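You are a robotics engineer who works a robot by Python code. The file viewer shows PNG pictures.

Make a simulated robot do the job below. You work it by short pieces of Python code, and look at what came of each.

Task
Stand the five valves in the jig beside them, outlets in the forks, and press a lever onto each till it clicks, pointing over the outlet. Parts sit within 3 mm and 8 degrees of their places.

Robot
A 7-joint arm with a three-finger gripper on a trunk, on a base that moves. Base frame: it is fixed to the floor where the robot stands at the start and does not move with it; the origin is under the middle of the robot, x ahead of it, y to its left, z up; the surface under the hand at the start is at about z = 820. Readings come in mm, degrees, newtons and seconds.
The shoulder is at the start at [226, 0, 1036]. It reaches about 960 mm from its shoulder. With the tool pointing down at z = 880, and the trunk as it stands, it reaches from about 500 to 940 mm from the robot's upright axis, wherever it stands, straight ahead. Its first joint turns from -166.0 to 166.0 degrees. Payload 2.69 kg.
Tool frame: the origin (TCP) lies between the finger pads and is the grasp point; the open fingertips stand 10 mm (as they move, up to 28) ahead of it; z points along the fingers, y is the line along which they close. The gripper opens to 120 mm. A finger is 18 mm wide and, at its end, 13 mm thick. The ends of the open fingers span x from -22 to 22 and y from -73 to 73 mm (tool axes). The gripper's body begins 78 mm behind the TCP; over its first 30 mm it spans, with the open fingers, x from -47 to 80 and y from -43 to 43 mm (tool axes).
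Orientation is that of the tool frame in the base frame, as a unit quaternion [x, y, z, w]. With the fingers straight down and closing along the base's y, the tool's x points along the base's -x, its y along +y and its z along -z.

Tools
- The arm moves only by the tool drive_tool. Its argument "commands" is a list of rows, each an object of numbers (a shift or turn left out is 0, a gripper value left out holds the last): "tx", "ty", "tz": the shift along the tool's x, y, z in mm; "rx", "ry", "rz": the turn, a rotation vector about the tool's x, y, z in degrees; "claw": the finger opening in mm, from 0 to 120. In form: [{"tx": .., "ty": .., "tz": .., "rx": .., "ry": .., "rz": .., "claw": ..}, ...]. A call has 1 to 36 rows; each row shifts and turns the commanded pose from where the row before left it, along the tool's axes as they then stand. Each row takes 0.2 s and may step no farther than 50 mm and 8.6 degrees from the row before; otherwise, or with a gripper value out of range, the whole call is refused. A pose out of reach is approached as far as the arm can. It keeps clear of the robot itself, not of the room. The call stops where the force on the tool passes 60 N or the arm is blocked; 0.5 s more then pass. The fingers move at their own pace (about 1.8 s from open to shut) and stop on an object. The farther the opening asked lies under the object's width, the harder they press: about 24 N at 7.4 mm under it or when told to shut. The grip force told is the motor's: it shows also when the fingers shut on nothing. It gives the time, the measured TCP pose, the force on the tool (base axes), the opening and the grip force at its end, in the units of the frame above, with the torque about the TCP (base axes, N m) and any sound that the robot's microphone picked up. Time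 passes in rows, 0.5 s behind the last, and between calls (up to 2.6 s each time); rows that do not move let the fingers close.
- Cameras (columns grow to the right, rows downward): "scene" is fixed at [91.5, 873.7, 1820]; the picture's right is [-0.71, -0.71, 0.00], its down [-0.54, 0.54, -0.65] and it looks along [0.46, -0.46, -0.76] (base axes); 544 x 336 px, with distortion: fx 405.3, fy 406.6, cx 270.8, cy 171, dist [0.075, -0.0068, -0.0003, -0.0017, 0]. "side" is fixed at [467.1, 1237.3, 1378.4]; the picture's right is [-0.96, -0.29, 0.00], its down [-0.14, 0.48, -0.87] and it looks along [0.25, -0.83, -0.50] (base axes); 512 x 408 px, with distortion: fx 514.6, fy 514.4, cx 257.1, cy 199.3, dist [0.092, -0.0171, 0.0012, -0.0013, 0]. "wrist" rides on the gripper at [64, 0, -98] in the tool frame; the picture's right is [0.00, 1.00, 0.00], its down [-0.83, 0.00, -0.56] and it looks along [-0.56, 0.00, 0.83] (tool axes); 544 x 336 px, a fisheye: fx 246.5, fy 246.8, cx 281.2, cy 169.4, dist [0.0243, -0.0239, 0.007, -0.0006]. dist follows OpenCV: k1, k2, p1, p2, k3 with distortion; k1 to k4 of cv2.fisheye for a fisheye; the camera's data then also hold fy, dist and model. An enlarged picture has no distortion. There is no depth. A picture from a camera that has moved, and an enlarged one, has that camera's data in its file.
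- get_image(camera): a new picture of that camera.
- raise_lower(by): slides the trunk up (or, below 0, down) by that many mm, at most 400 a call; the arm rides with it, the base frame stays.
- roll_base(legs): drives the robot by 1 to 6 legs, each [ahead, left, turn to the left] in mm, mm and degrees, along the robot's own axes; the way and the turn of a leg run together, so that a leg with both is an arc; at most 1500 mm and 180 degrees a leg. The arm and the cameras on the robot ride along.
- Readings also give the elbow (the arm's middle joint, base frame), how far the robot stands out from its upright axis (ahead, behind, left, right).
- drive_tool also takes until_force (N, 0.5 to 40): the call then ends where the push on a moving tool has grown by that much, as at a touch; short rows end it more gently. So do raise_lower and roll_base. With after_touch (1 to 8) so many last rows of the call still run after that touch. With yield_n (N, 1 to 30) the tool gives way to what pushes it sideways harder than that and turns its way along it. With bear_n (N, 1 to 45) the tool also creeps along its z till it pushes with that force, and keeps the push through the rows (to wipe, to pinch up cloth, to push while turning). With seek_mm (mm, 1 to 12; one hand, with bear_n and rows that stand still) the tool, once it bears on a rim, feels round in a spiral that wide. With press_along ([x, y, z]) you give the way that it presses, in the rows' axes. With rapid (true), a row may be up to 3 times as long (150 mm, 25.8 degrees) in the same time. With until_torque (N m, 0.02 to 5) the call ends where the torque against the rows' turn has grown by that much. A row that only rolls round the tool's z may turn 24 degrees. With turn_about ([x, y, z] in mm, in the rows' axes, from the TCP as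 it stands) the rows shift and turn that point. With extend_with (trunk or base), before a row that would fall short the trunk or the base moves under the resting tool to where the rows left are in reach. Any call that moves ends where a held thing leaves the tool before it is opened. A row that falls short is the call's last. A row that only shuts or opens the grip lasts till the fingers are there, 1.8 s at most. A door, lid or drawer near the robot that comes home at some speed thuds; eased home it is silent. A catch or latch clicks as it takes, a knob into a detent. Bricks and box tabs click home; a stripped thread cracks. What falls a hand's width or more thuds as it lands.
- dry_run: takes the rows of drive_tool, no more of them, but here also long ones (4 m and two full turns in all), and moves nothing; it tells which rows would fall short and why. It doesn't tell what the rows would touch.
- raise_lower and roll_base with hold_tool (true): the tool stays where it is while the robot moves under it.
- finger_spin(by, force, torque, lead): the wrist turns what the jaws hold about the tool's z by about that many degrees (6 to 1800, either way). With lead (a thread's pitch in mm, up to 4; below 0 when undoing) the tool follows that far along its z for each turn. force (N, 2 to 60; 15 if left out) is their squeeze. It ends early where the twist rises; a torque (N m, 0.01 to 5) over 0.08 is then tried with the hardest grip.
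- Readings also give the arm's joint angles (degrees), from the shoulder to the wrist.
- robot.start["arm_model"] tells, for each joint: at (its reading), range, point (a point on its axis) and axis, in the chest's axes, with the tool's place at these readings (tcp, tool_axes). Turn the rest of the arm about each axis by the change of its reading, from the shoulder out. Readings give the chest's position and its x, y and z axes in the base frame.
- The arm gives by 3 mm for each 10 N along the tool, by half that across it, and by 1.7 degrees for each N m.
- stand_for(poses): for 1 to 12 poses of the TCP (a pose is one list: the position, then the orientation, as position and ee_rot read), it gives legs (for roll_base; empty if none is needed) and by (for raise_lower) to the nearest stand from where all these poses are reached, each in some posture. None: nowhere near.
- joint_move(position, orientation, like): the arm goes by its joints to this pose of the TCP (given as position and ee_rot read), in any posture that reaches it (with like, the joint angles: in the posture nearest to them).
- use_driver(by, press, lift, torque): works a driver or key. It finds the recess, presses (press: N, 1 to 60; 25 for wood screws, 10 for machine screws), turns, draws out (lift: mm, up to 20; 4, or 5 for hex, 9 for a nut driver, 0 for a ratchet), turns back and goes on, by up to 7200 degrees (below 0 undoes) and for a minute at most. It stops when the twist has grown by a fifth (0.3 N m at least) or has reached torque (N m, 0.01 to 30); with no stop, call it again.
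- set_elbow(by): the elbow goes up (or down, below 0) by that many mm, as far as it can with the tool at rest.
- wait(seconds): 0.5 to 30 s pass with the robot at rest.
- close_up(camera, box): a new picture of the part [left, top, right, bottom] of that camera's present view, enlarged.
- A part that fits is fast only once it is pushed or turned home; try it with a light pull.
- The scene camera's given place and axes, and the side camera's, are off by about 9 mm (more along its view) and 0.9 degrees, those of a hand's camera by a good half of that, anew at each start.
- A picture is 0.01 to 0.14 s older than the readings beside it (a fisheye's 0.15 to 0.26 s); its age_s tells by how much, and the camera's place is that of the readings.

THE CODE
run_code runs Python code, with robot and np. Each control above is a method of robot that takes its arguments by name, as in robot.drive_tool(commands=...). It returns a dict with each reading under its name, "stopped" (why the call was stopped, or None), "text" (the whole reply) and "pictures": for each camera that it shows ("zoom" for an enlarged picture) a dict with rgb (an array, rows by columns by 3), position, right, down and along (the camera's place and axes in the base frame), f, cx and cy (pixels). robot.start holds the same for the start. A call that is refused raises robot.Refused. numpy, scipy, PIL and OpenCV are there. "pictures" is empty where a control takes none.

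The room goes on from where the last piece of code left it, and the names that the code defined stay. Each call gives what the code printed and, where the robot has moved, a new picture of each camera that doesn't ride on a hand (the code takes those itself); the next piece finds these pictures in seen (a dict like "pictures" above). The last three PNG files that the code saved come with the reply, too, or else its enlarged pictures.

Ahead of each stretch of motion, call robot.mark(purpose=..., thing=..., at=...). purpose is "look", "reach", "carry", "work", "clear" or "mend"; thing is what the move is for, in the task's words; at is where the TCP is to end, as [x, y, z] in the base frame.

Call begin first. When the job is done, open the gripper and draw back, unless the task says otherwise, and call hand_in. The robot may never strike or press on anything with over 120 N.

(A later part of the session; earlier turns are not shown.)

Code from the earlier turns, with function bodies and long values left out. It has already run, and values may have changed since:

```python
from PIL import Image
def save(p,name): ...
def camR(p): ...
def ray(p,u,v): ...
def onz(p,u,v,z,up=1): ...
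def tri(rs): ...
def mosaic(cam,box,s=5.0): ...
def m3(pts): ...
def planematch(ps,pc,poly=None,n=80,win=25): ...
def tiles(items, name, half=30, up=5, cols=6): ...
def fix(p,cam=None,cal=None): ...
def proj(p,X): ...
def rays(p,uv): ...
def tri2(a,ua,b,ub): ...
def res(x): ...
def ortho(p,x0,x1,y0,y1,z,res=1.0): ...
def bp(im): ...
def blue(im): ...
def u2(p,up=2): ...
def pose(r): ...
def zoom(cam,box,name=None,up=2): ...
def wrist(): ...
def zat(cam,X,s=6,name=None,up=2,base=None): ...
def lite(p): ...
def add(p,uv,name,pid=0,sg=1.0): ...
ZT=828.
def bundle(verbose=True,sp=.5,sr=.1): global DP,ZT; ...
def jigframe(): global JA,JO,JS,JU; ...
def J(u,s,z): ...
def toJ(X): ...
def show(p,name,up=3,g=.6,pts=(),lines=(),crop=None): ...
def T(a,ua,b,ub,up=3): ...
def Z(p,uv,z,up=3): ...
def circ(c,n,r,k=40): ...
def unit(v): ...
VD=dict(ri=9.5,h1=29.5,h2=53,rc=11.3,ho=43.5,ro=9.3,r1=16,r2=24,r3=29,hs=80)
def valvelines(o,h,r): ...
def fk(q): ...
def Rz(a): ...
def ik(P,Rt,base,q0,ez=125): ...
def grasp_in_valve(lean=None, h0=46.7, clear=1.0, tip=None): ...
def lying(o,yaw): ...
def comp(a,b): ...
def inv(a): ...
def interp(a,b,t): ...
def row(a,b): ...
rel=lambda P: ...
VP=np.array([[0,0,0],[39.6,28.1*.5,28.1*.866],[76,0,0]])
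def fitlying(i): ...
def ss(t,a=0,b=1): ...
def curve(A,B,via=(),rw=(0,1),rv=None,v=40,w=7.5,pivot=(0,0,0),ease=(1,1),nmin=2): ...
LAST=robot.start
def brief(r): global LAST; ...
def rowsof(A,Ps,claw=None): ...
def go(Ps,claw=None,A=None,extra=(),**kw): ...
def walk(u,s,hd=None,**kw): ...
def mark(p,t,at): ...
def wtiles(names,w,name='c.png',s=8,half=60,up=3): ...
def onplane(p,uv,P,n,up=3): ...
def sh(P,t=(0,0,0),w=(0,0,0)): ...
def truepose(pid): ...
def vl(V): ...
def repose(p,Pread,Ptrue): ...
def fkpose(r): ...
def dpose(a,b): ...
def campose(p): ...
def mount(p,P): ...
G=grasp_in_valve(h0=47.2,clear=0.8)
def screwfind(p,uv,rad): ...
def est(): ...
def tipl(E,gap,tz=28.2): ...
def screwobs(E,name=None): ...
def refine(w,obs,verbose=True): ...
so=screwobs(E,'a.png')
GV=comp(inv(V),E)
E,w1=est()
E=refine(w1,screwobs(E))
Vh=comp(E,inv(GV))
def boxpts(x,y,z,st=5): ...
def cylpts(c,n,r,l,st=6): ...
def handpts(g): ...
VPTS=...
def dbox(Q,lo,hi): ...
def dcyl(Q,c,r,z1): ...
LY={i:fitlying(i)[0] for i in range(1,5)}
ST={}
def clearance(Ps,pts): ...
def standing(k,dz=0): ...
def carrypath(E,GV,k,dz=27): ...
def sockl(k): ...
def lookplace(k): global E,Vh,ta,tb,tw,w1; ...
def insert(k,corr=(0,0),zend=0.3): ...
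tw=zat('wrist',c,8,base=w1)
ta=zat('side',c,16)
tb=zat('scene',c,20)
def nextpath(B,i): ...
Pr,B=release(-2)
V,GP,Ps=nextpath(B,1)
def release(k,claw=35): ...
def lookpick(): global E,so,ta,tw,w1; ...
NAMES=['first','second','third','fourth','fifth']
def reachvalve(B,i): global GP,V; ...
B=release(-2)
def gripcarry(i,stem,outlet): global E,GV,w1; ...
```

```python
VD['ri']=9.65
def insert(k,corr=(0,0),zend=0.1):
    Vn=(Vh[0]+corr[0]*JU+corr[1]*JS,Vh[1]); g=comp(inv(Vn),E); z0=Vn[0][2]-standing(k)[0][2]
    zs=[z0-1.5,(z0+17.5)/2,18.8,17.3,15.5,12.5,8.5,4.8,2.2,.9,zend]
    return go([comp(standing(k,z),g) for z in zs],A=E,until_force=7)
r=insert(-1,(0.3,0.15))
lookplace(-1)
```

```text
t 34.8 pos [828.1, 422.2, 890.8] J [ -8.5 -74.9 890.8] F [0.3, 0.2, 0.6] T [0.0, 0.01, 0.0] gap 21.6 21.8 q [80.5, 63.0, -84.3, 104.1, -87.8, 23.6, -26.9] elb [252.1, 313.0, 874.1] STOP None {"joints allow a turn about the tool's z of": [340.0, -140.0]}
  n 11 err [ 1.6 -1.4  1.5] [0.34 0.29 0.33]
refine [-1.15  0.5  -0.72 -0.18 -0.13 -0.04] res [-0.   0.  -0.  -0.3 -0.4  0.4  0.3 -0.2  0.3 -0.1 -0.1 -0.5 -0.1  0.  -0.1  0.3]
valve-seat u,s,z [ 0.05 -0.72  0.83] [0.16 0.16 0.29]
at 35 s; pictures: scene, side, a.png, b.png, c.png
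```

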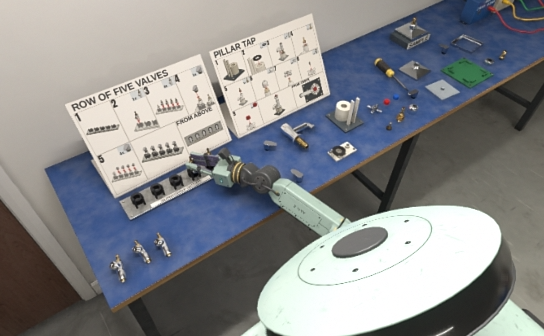

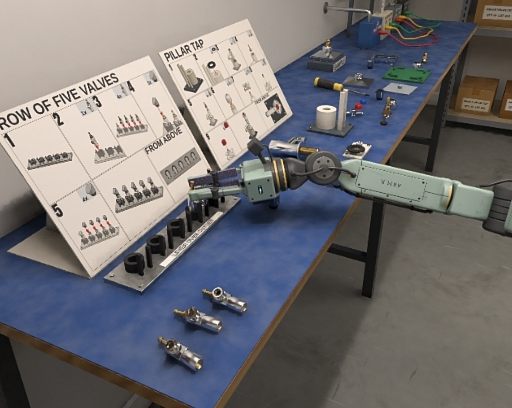

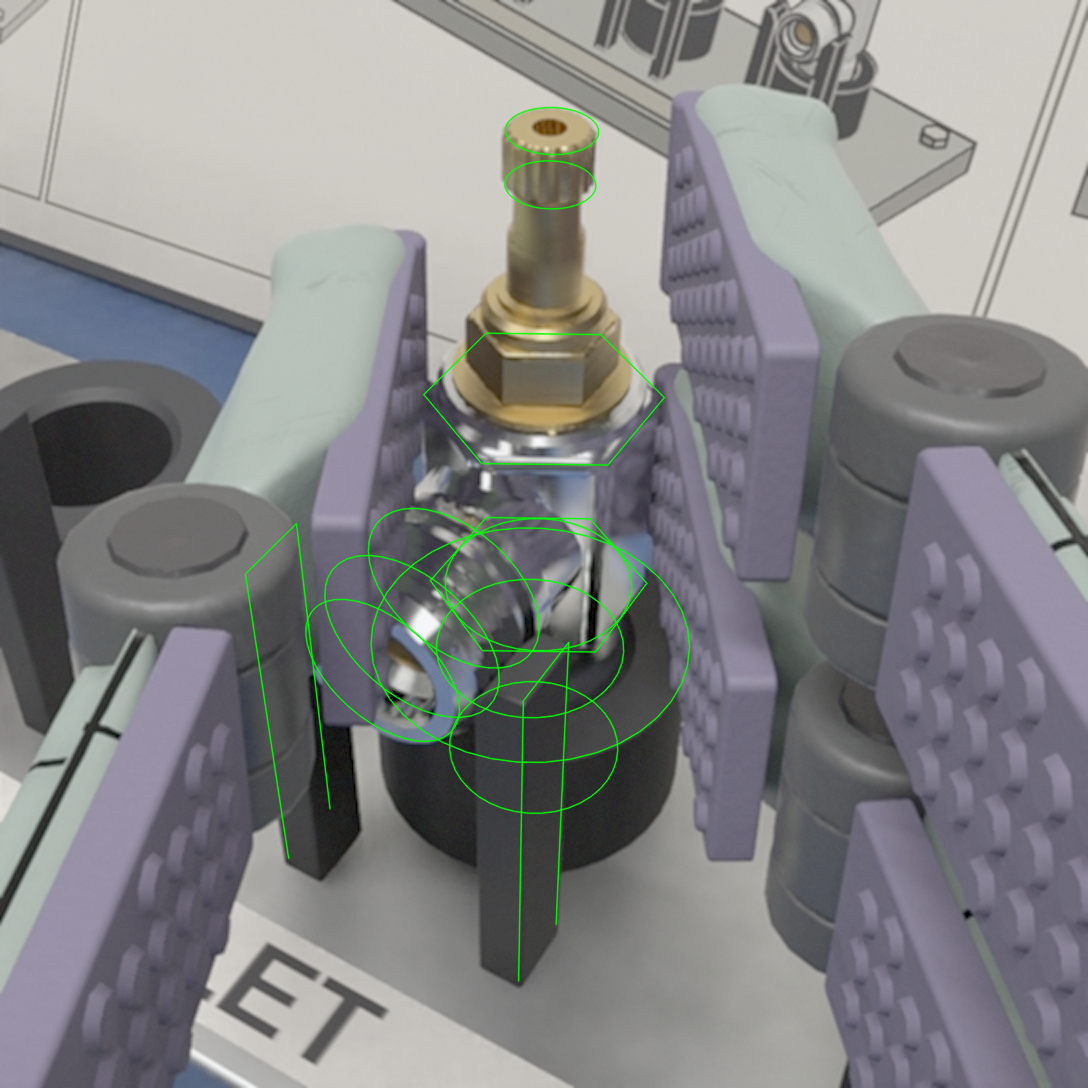

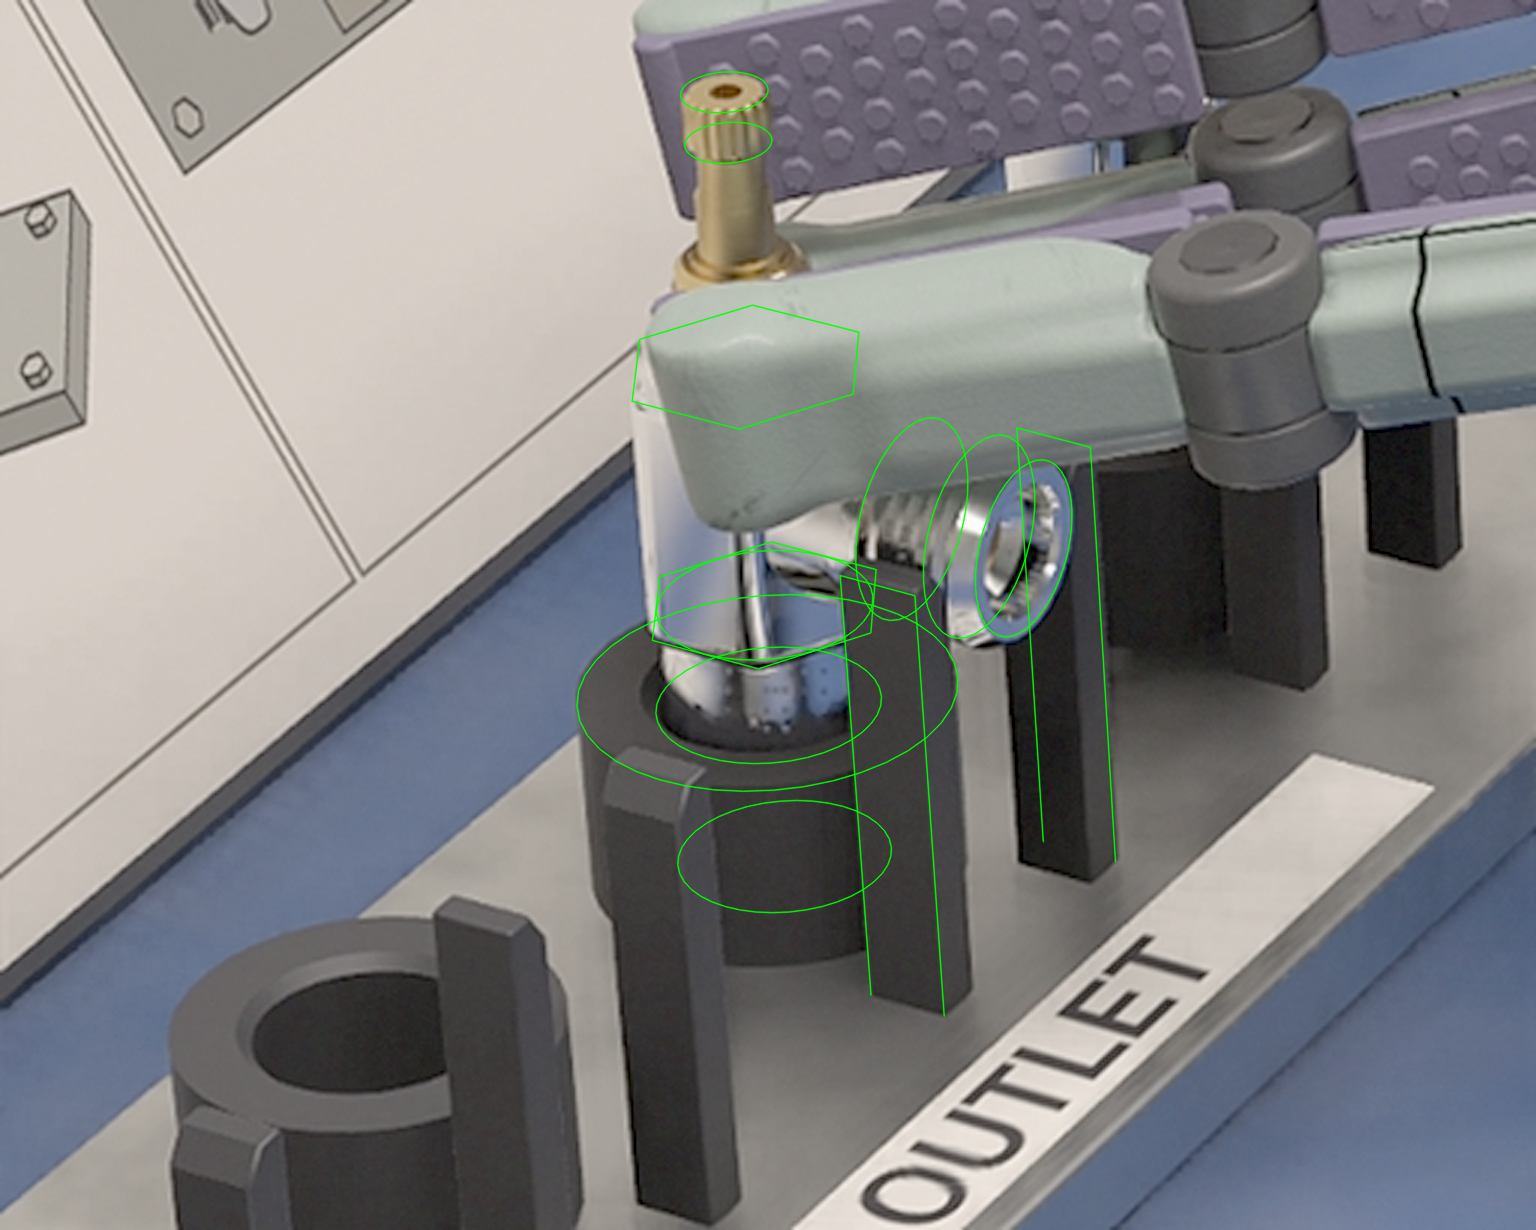

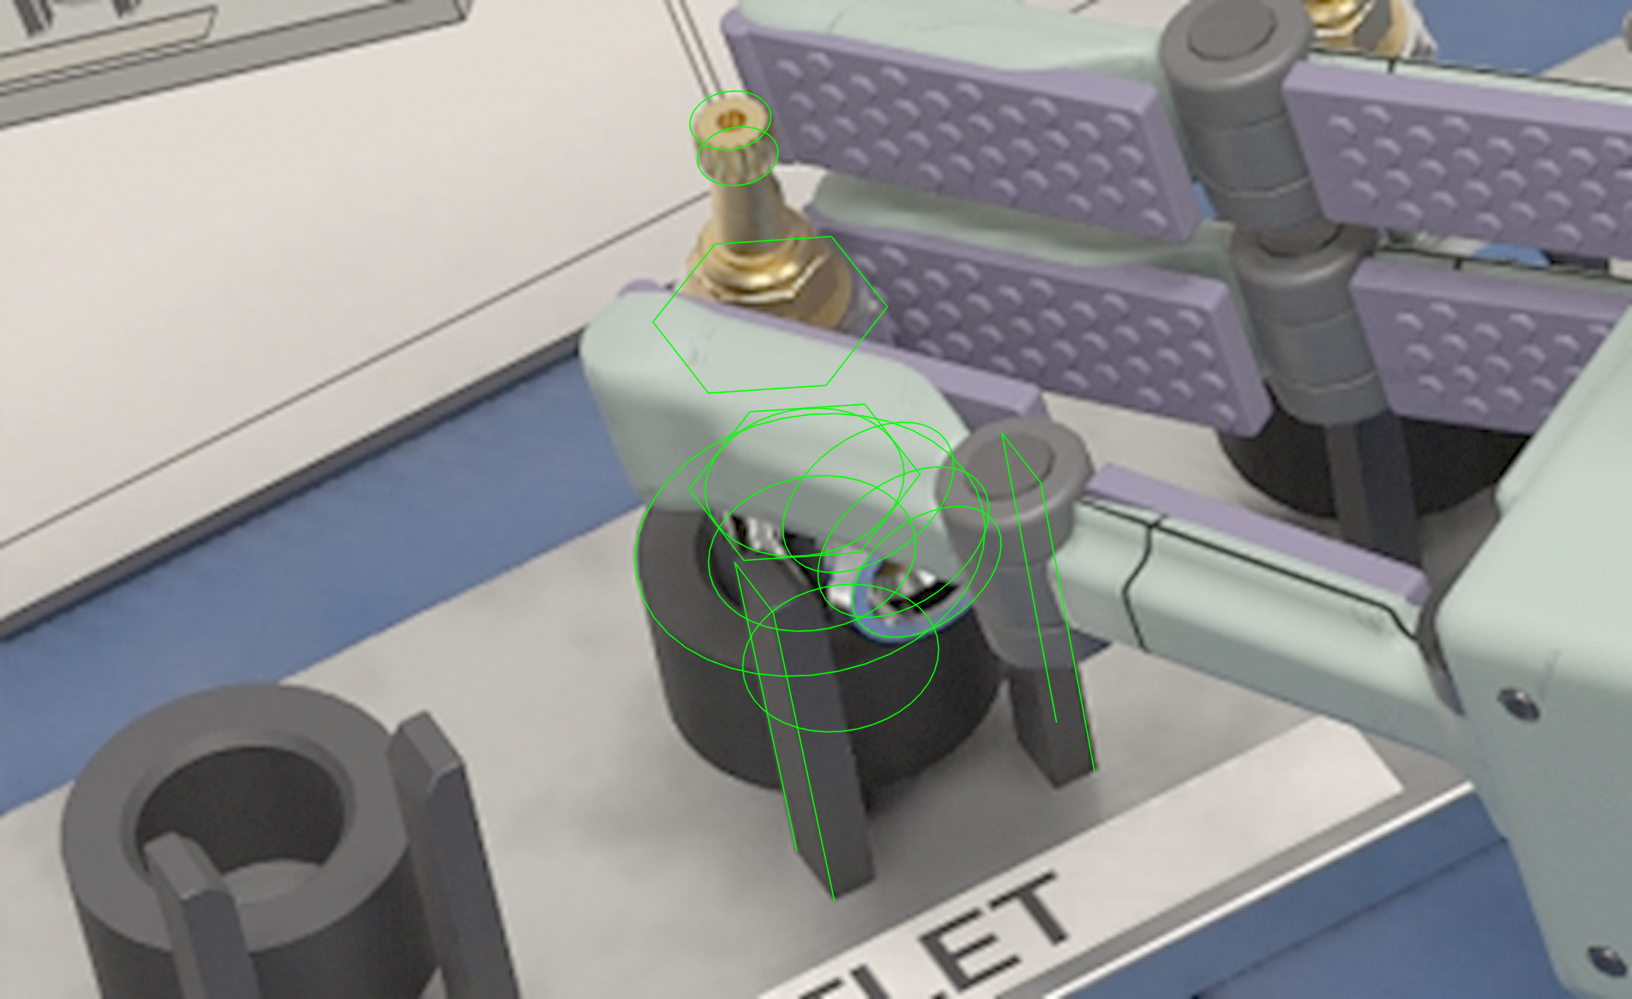

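```python
X_,e=T(ta,[(1228,246),(1266,117)],tb,[(1011,461),(1231,27)]); print((X_-E[0])@E[1],e)
def handpts(g):
    g=g/2; return np.vstack([boxpts((-22.5,22.5),(g,g+13),(-10,28.3),3),boxpts((-22.3,22.3),(g,g+13),(-80,-24),3),boxpts((-18,18),(g,g+19),(-80,-24)),cylpts((-23.7,g+11.5,-17),(1,0,0),7.3,47.4,3),cylpts((-10.7,-g-11.5,-17),(1,0,0),7.3,21.4,3),boxpts((-9.5,9.5),(-g-13,-g),(-10,28.3)),boxpts((-9.5,9.5),(-g-18,-g),(-80,-24)),boxpts((-26,26),(-43,43),(-140,-80),10),boxpts((-47,-26),(-22,22),(-130,-90),8),boxpts((55,88),(-16,16),(-135,-98),8),cylpts((0,0,-140),(0,0,-1),38,55,15),cylpts((0,0,-195),(0,0,-1),58,85,20)])
pc=np.array([J(u,-124.2+s,ZT+53.6) for u in(-9,-16.7) for s in(14.45,12)]); print((pc-E[0])@E[1])
for g in(21.6,24,26,35): print(g,clearance([E,E],handpts(g)))
c=pc.mean(0); tw=zat('wrist',c,4,base=w1); show(mount(tw,E),'a.png',2,.55,lines=sockl(-2)); show(zat('scene',c,14),'b.png',2,.5,lines=sockl(-2));
```

```text
[[  9.97 -23.06 -22.87]
 [  1.23  33.21 -16.63]] [ -0.17 -19.49]
[[-20.29  30.69 -13.95]
 [-20.49  32.8  -15.18]
 [-21.42  26.79 -20.49]
 [-21.62  28.9  -21.72]]
21.6 {'table': 40.1, 'board': 59.3, 'posts': -1.8, 'sockets': 15.4, 'lying': 199.6, 'standing': 12.5, 'levers': 13.2}
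24 {'table': 40.1, 'board': 58.8, 'posts': -1.6, 'sockets': 15.4, 'lying': 198.4, 'standing': 11.3, 'levers': 13.2}
26 {'table': 40.1, 'board': 58.4, 'posts': -0.7, 'sockets': 15.4, 'lying': 197.4, 'standing': 10.4, 'levers': 13.2}
35 {'table': 40.1, 'board': 56.5, 'posts': 1.3, 'sockets': 15.5, 'lying': 193.1, 'standing': 6.1, 'levers': 13.2}
at 35 s; pictures: a.png, b.png
```

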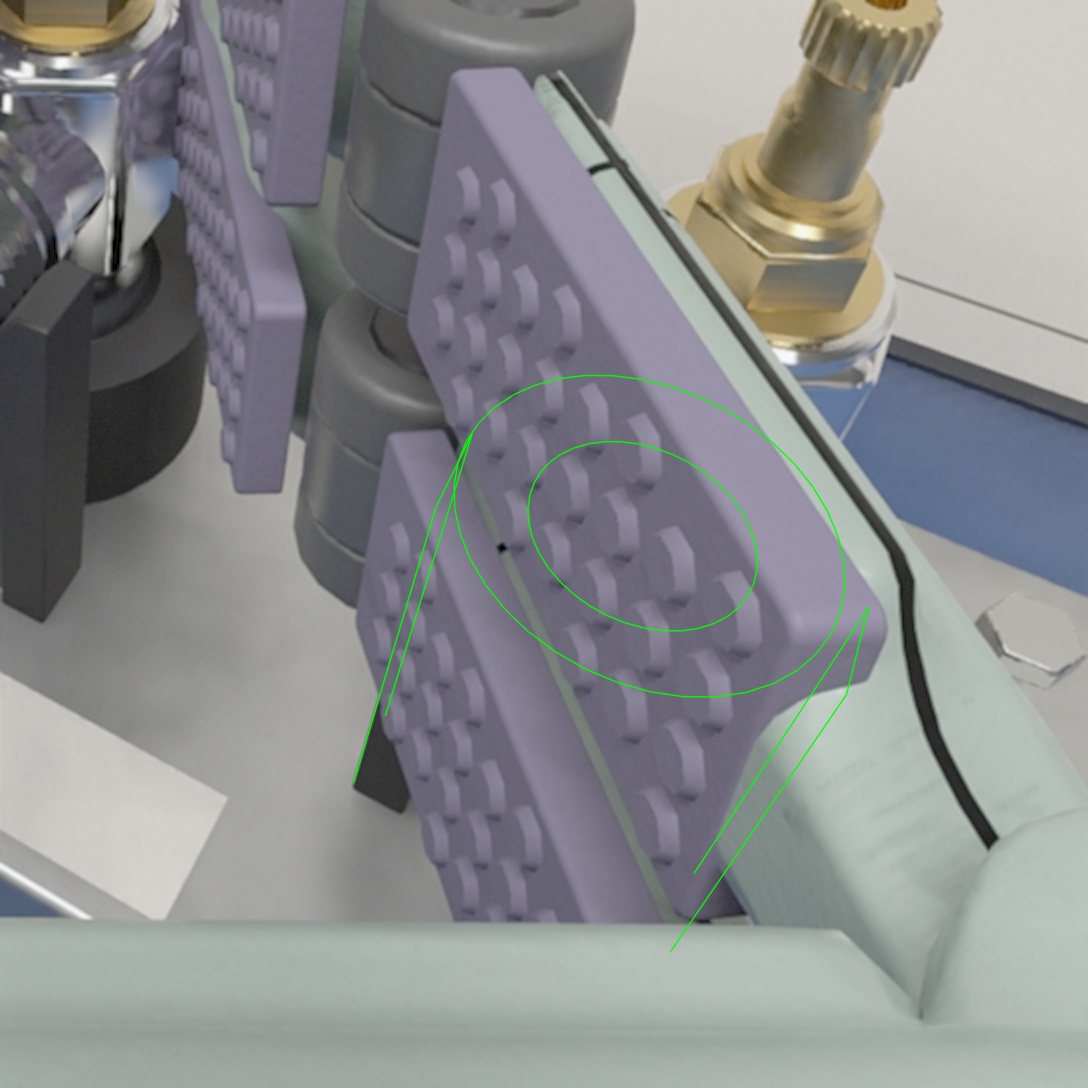

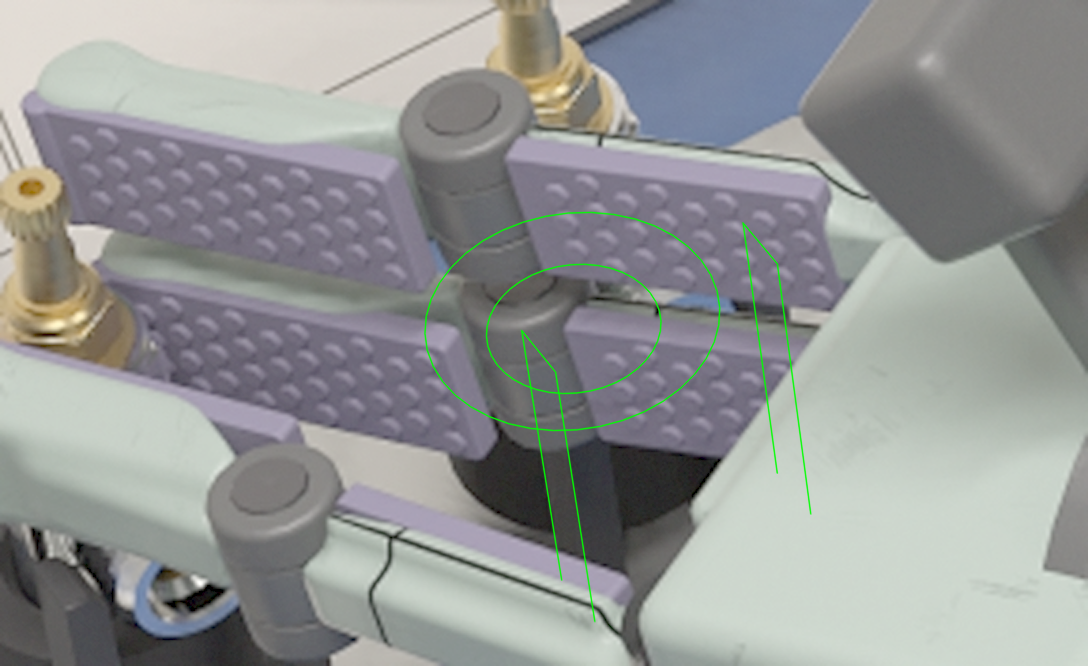

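```python
def handpts(g):
    g=g/2; return np.vstack([boxpts((-22.5,22.5),(g,g+13),(-15,28.3),3),boxpts((-22.3,22.3),(g,g+13),(-80,-30),3),boxpts((-18,18),(g,g+19),(-80,-30)),cylpts((-23,g+12.2,-23),(1,0,0),7,46,3),cylpts((-10,-g-12.2,-23),(1,0,0),7,20,3),boxpts((-9.5,9.5),(-g-13,-g),(-15,28.3)),boxpts((-9.5,9.5),(-g-18,-g),(-80,-30)),boxpts((-26,26),(-43,43),(-140,-80),10),boxpts((-47,-26),(-22,22),(-130,-90),8),boxpts((55,88),(-16,16),(-135,-98),8),cylpts((0,0,-140),(0,0,-1),38,55,15),cylpts((0,0,-195),(0,0,-1),58,85,20)])
def release(k,up=1.5):
    A=sh(E,w=(0,0,up)); B=sh(E,(0,0,-20),w=(0,0,20))
    mark('clear','valve in the jig',B[0])
    Ps=[sh(E,w=(0,0,up*.7)),A]+curve(A,B,via=[sh(E,(0,0,-6),w=(0,0,8))[0]],v=18)
    r=robot.drive_tool(commands=rowsof(E,Ps,{0:28,3:35})); brief(r); ST[k]=False
    return B
LEAN=11; G=grasp_in_valve(h0=47.3,clear=0.5)
B=release(-1); reachvalve(B,2)
```

```text
t 36.3 pos [807.6, 417.4, 914.0] J [-27.8 -83.3 914. ] F [0.7, -0.7, -0.3] T [-0.03, 0.04, 0.0] gap 34.8 0.0 q [83.3, 64.8, -83.3, 107.3, -87.3, 25.1, -24.6] elb [238.2, 307.7, 885.4] STOP None {"joints allow a turn about the tool's z of": [330.0, -140.0]}
{'table': 3.7, 'board': 86.0, 'posts': 19.5, 'sockets': 42.1, 'lying': 14.7, 'standing': 11.6, 'levers': 35.8}
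t 40.1 pos [728.6, 645.2, 855.2] J [-146.2  126.7  855.2] F [0.1, -0.2, 0.5] T [0.0, -0.02, -0.02] gap 34.8 0.0 q [36.0, 100.3, -92.8, 91.6, -70.5, 93.1, 58.0] elb [489.8, 404.5, 1100.3] STOP None {"joints allow a turn about the tool's z of": [120.0, -230.0]}
  n 17 err [0.38 0.71 0.74] [-0.11  0.1   0.04]
refine [-0.17  0.16 -0.49 -0.04  0.02  0.04] res [ 0.4 -0.   0.2 -0.6  0.4  0.5 -1.  -0.2]
[ 1.14  0.64  3.63 -0.15  0.12  0.08] in valve [0.96 0.89 3.63]
pred [[563. 365.]
 [400. 884.]]
at 40 s; pictures: scene, side, a.png, b.png
```

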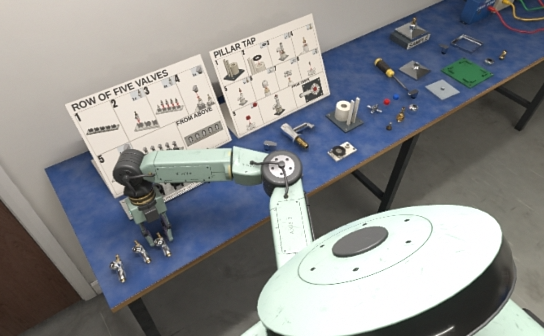

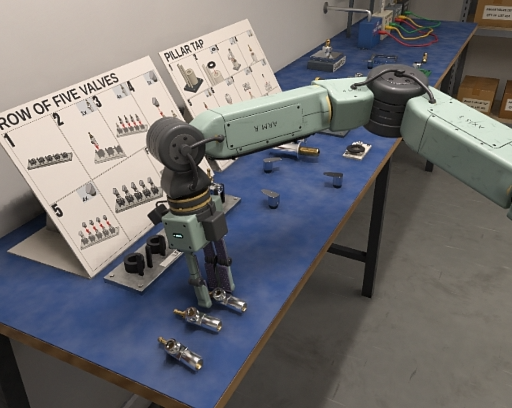

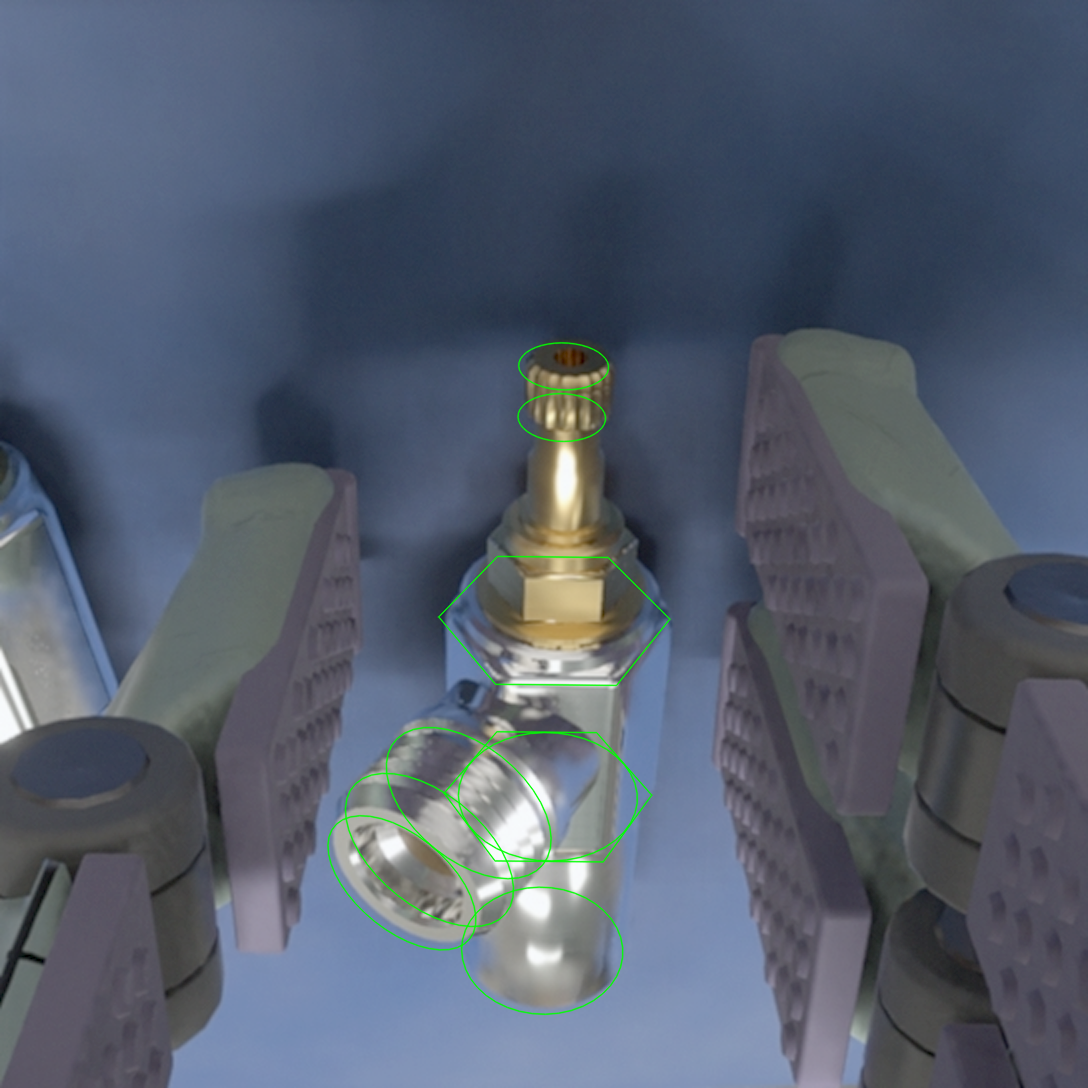

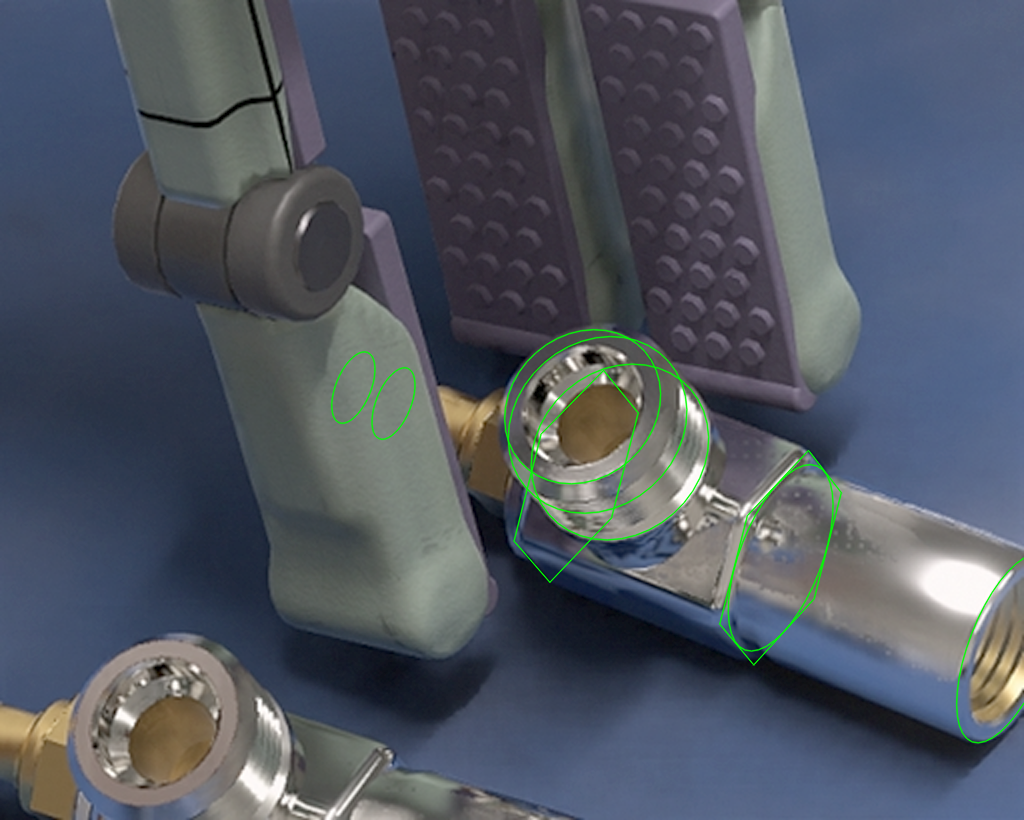

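```python
gripcarry(2,(569,357),(406,876))
```

```text
refine [-0.54  0.75 -0.02 -0.04  0.04  0.03] res [ 0.5  0.1  0.2 -0.4  0.4  0.4 -1.2 -0.4 -0.   0.2 -0.1  0.2]
in valve [0.46 1.38 4.1 ]
t 41.0 pos [726.7, 644.1, 851.9] J [-147.9  125.3  851.9] F [0.4, 0.5, 2.0] T [-0.02, -0.03, -0.02] gap 21.5 22.4 q [36.6, 100.0, -92.8, 92.2, -70.8, 92.4, 58.0] elb [489.0, 402.2, 1097.5] STOP None {"joints allow a turn about the tool's z of": [120.0, -230.0]}
  n 2 err [-0.59 -0.61  0.82] [ 0.09 -0.27  0.13]
refine [ 0.76  0.12 -0.51  0.05 -0.   -0.02] res [ 0.5 -0.1  0.4 -0.6  0.4  0.5 -1.2 -0. ]
gripped in valve [ 0.28 -0.44  0.31] [ 0.14 -0.27  0.1 ]
{'table': 16.5, 'board': 70.5, 'posts': 21.2, 'sockets': 40.2, 'lying': 23.2, 'standing': 18.5, 'levers': 73.8} {'table': 14.8, 'board': 56.4, 'posts': 12.1, 'sockets': 6.5, 'lying': 34.0, 'standing': 40.0, 'levers': 171.4}
t 45.0 pos [836.9, 484.8, 913.9] J [-11.  -11.8 913.9] F [-0.1, 0.0, -1.2] T [0.0, 0.0, 0.02] gap 21.5 22.4 q [76.6, 72.4, -89.3, 110.7, -116.2, 18.0, 10.2] elb [274.8, 297.2, 924.4] STOP None {"joints allow a turn about the tool's z of": [190.0, -240.0]}
  n 18 err [-1.35 -0.12 -1.4 ] [ 0.18  0.22 -0.31]
refine [ 0.55 -1.3  -1.05 -0.2  -0.06  0.15] res [-0.3 -0.5  0.  -0.2 -0.2  0.   0.6 -0.  -0.1  0.   0.3 -0.3 -0.2  0.5 -0.3  0.4]
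valve-seat u,s,z [-0.65 -1.65 22.99] [-0.02  0.15 -0.17]
cam-E [-0.49 -0.32  0.94 -0.11 -0.11  0.06] read-E [-0.55  1.3   1.05  0.2   0.06 -0.15] E-target [-0.8  -1.42 -2.45 -0.02  0.15 -0.17]
at 45 s; pictures: scene, side, a.png, b.png, c.png
```

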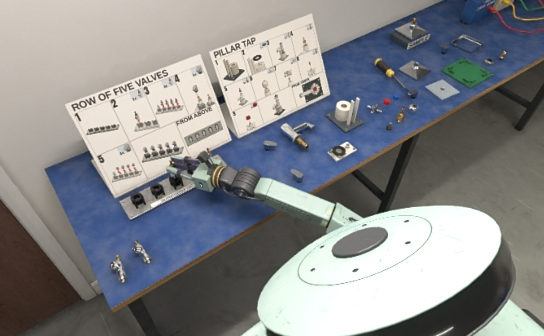

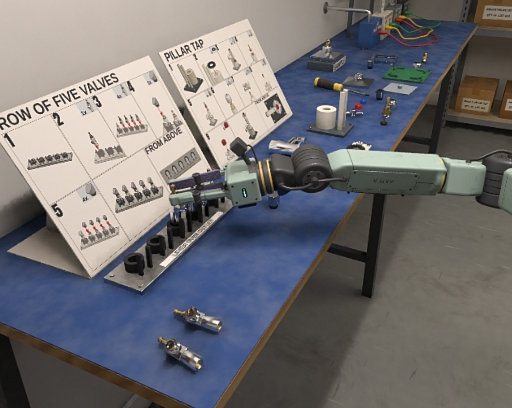

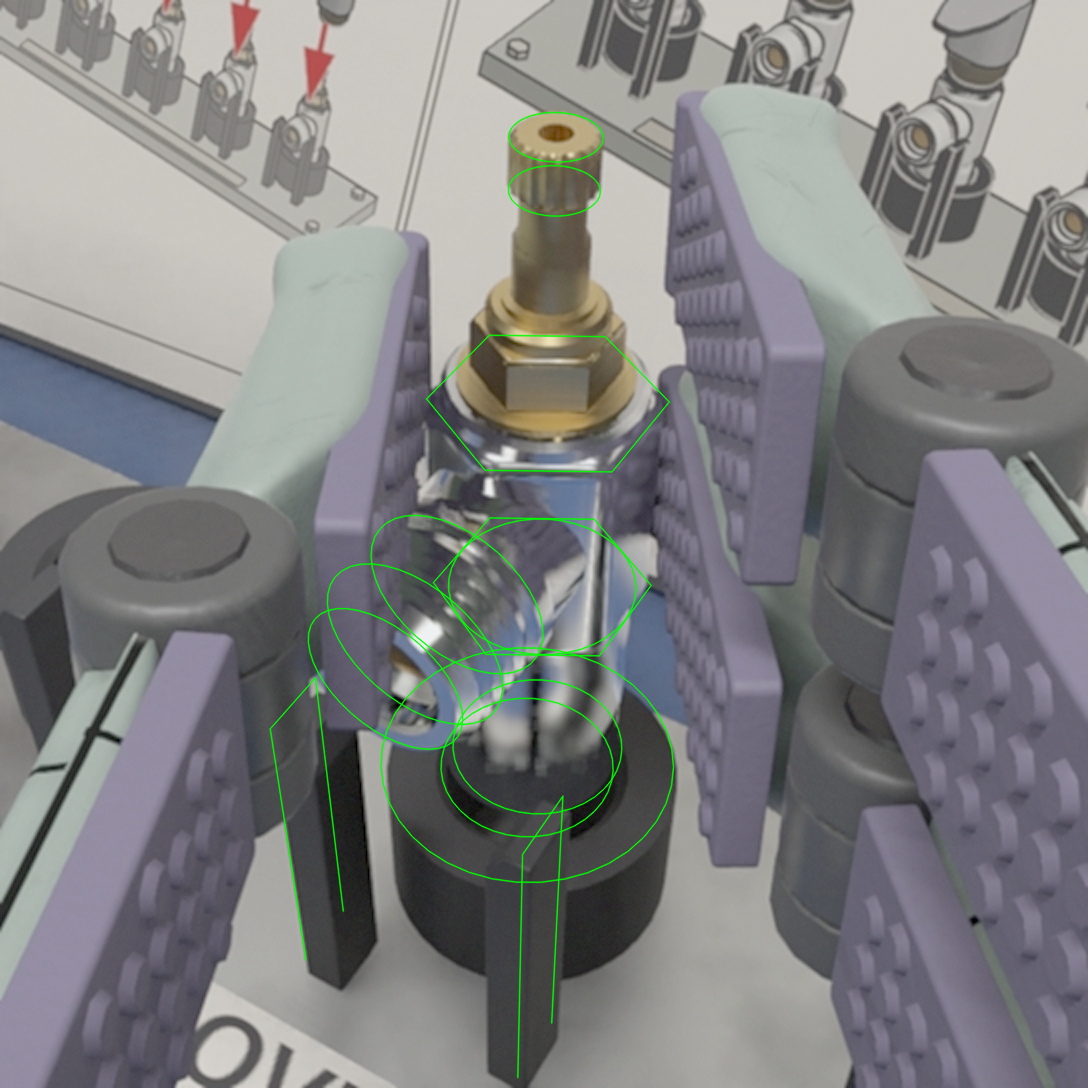

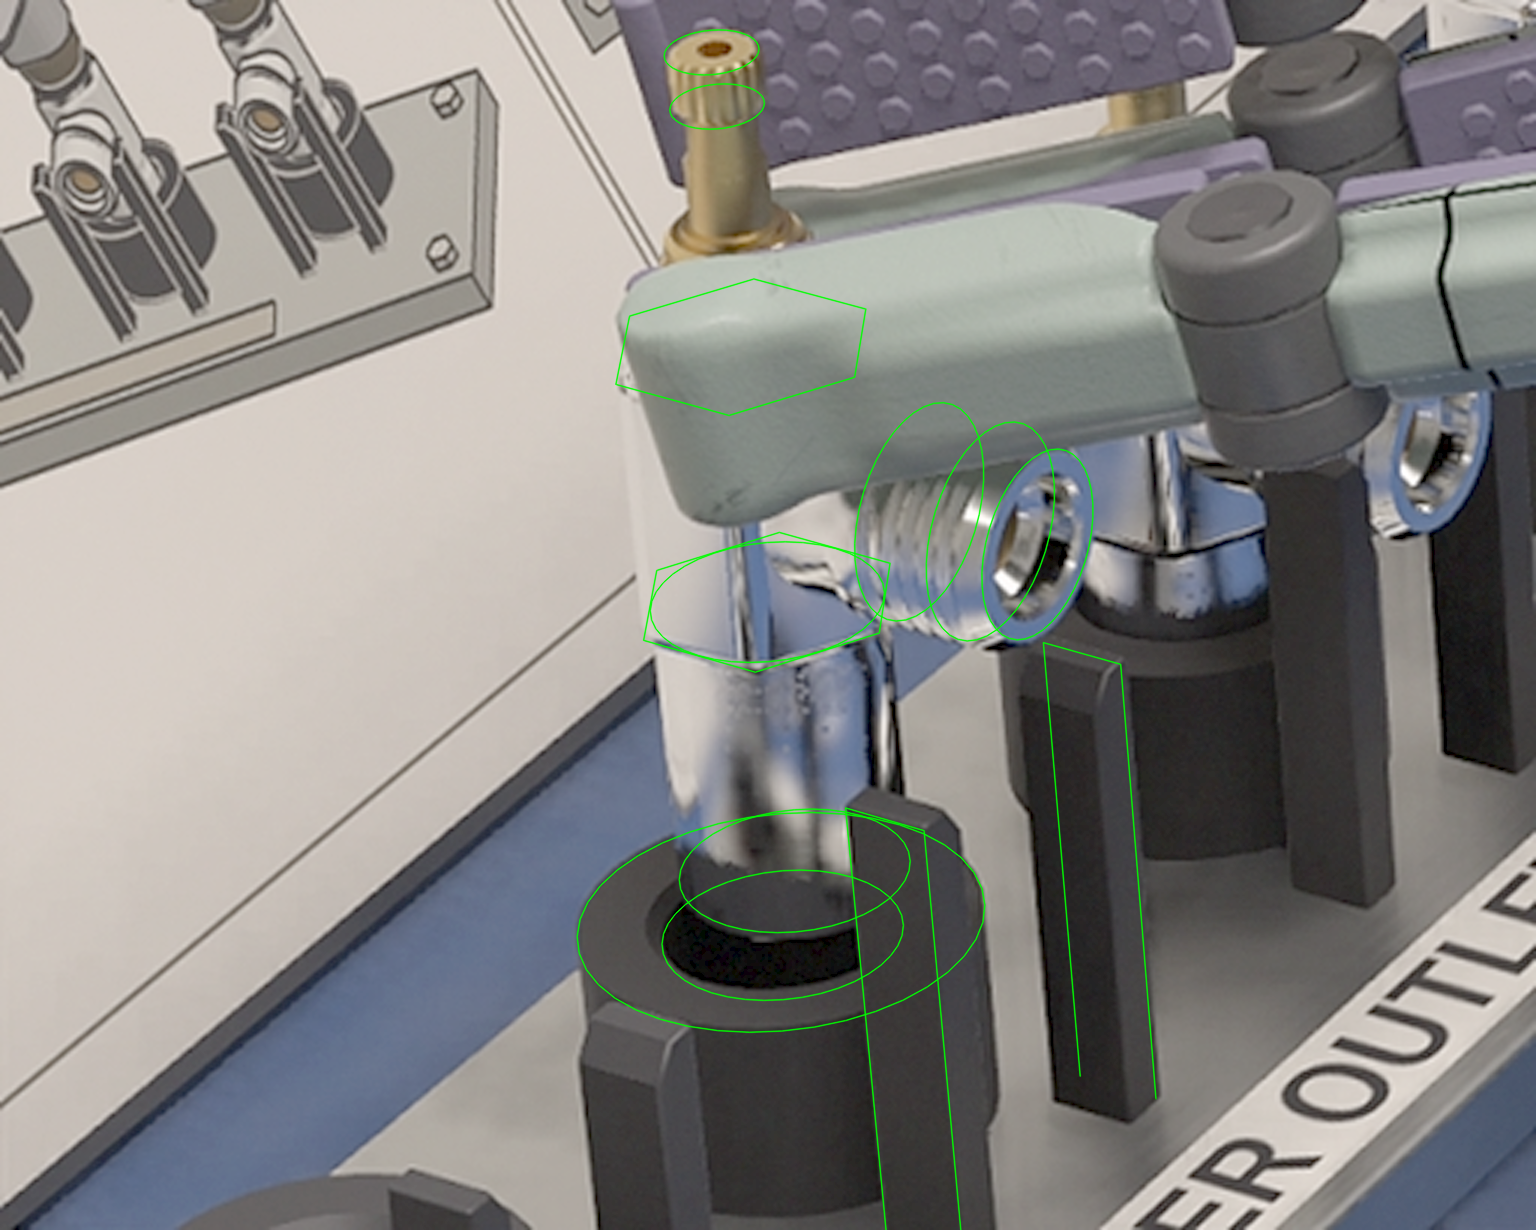

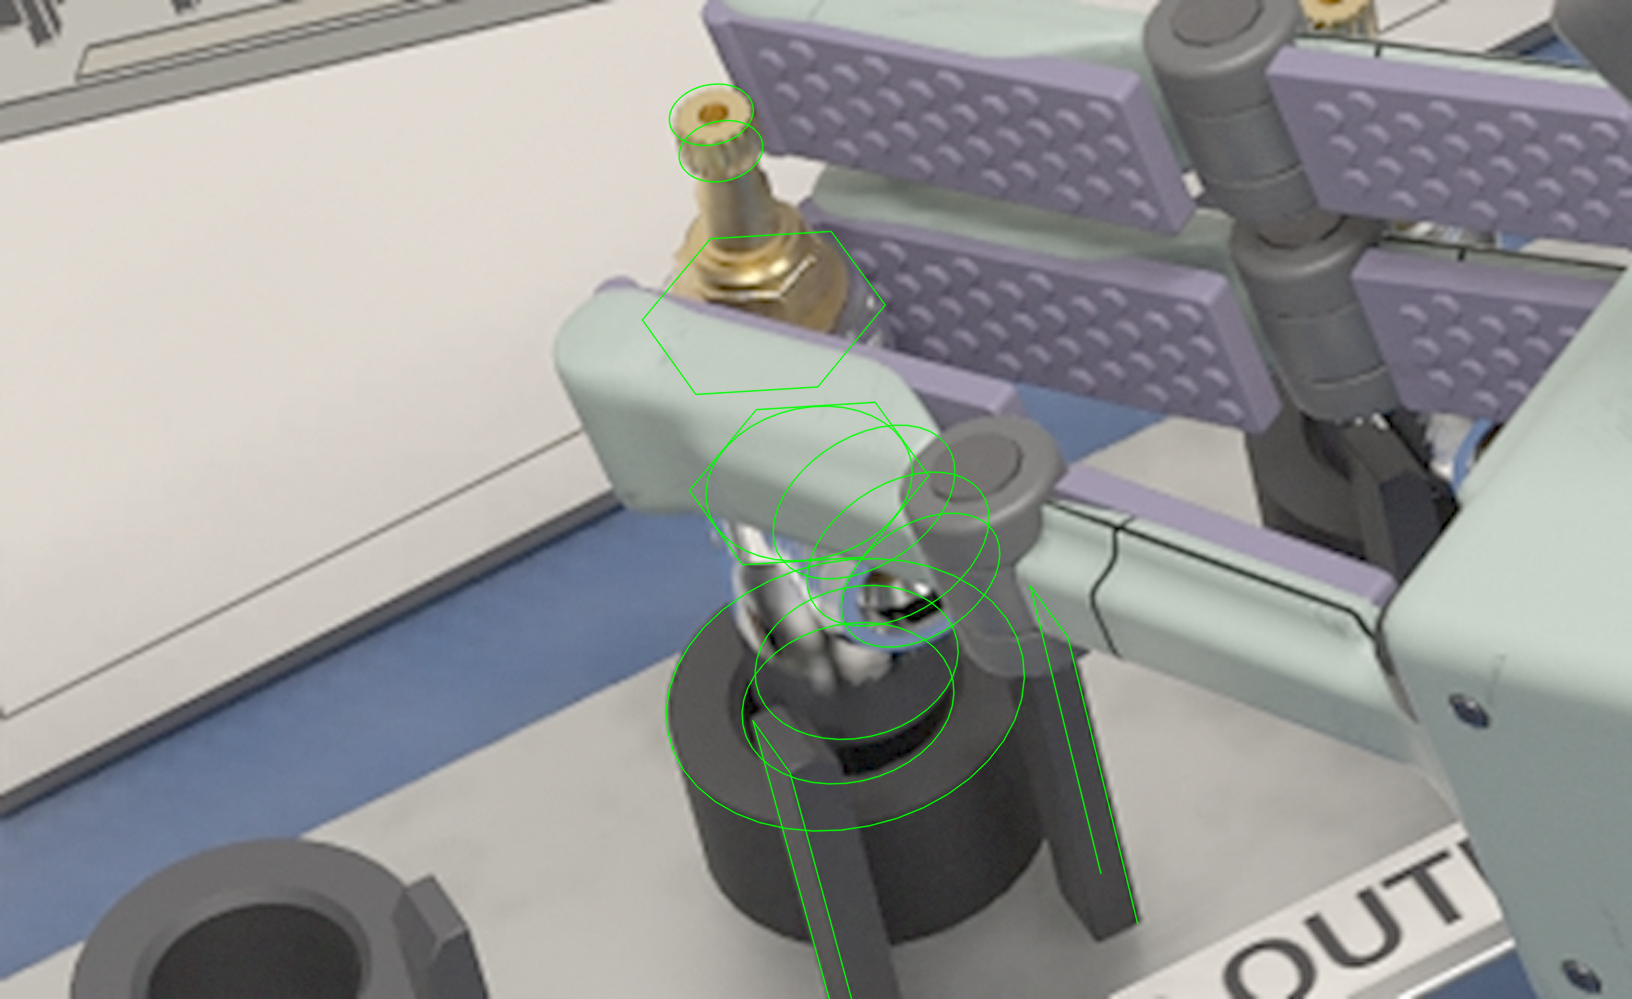

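```python
def seat(k,corr,nxt=True):
    global B
    r=insert(k,corr,zend=1.2); lookplace(k); dz=Vh[0][2]-standing(k)[0][2]; print(clearance([E,E],handpts(21.6)))
    if r['stopped'] is None and dz<3.2 and nxt:
        Image.open('b.png').resize((1024,820)).save('c.png')
        B=release(k,0.8); reachvalve(B,k+3)
seat(0,(0.15,0.7))
```

```text
t 47.4 pos [838.3, 484.5, 892.7] J [ -9.6 -11.8 892.7] F [0.0, 0.2, -1.1] T [-0.04, -0.02, 0.0] gap 21.5 21.6 q [76.6, 70.4, -91.0, 109.8, -117.3, 16.8, 8.8] elb [272.9, 299.2, 913.8] STOP None {"joints allow a turn about the tool's z of": [200.0, -230.0]}
  n 11 err [0.32 0.24 1.7 ] [ 0.01  0.35 -0.14]
refine [ 0.31 -0.06 -1.76 -0.13 -0.14 -0.14] res [-0.1 -0.5  0.1 -0.3 -0.   0.3  0.7  0.4 -0.1 -0.5 -0.3 -0.5 -0.4 -0.1 -0.3  0.1]
valve-seat u,s,z [ 0.3  -0.68  1.05] [-0.13  0.21 -0.28]
{'table': 43.3, 'board': 58.1, 'posts': -0.3, 'sockets': 15.8, 'lying': 191.8, 'standing': 15.0, 'levers': 56.9}
t 49.2 pos [819.2, 477.2, 915.3] J [-27.1 -22.4 915.3] F [-0.3, -0.3, -0.8] T [0.01, 0.0, 0.03] gap 34.9 0.0 q [79.7, 72.8, -89.8, 113.4, -114.5, 18.2, 9.0] elb [255.3, 294.3, 924.4] STOP None {"joints allow a turn about the tool's z of": [190.0, -240.0]}
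{'table': 3.7, 'board': 85.1, 'posts': 20.8, 'sockets': 43.0, 'lying': 16.5, 'standing': 12.3, 'levers': 73.0}
t 52.9 pos [751.5, 699.6, 855.5] J [-133.3  184.4  855.5] F [-1.2, 0.0, -0.2] T [0.01, 0.0, 0.01] gap 34.9 0.1 q [27.0, 96.6, -89.6, 85.1, -74.5, 97.2, 55.4] elb [528.2, 449.7, 1076.1] STOP None {"joints allow a turn about the tool's z of": [120.0, -230.0]}
  n 17 err [-1.16  0.1   1.04] [ 0.03 -0.08  0.25]
refine [ 0.1   0.22 -0.12  0.02 -0.03  0.01] res [ 0.4 -0.3  0.5 -0.6  0.3  0.5 -1.1  0.2]
[-0.1   0.2   4.3   0.06 -0.12  0.26] in valve [-0.12  0.19  4.3 ]
pred [[557. 354.]
 [392. 874.]]
at 53 s; pictures: scene, side, c.png, a.png, b.png
```

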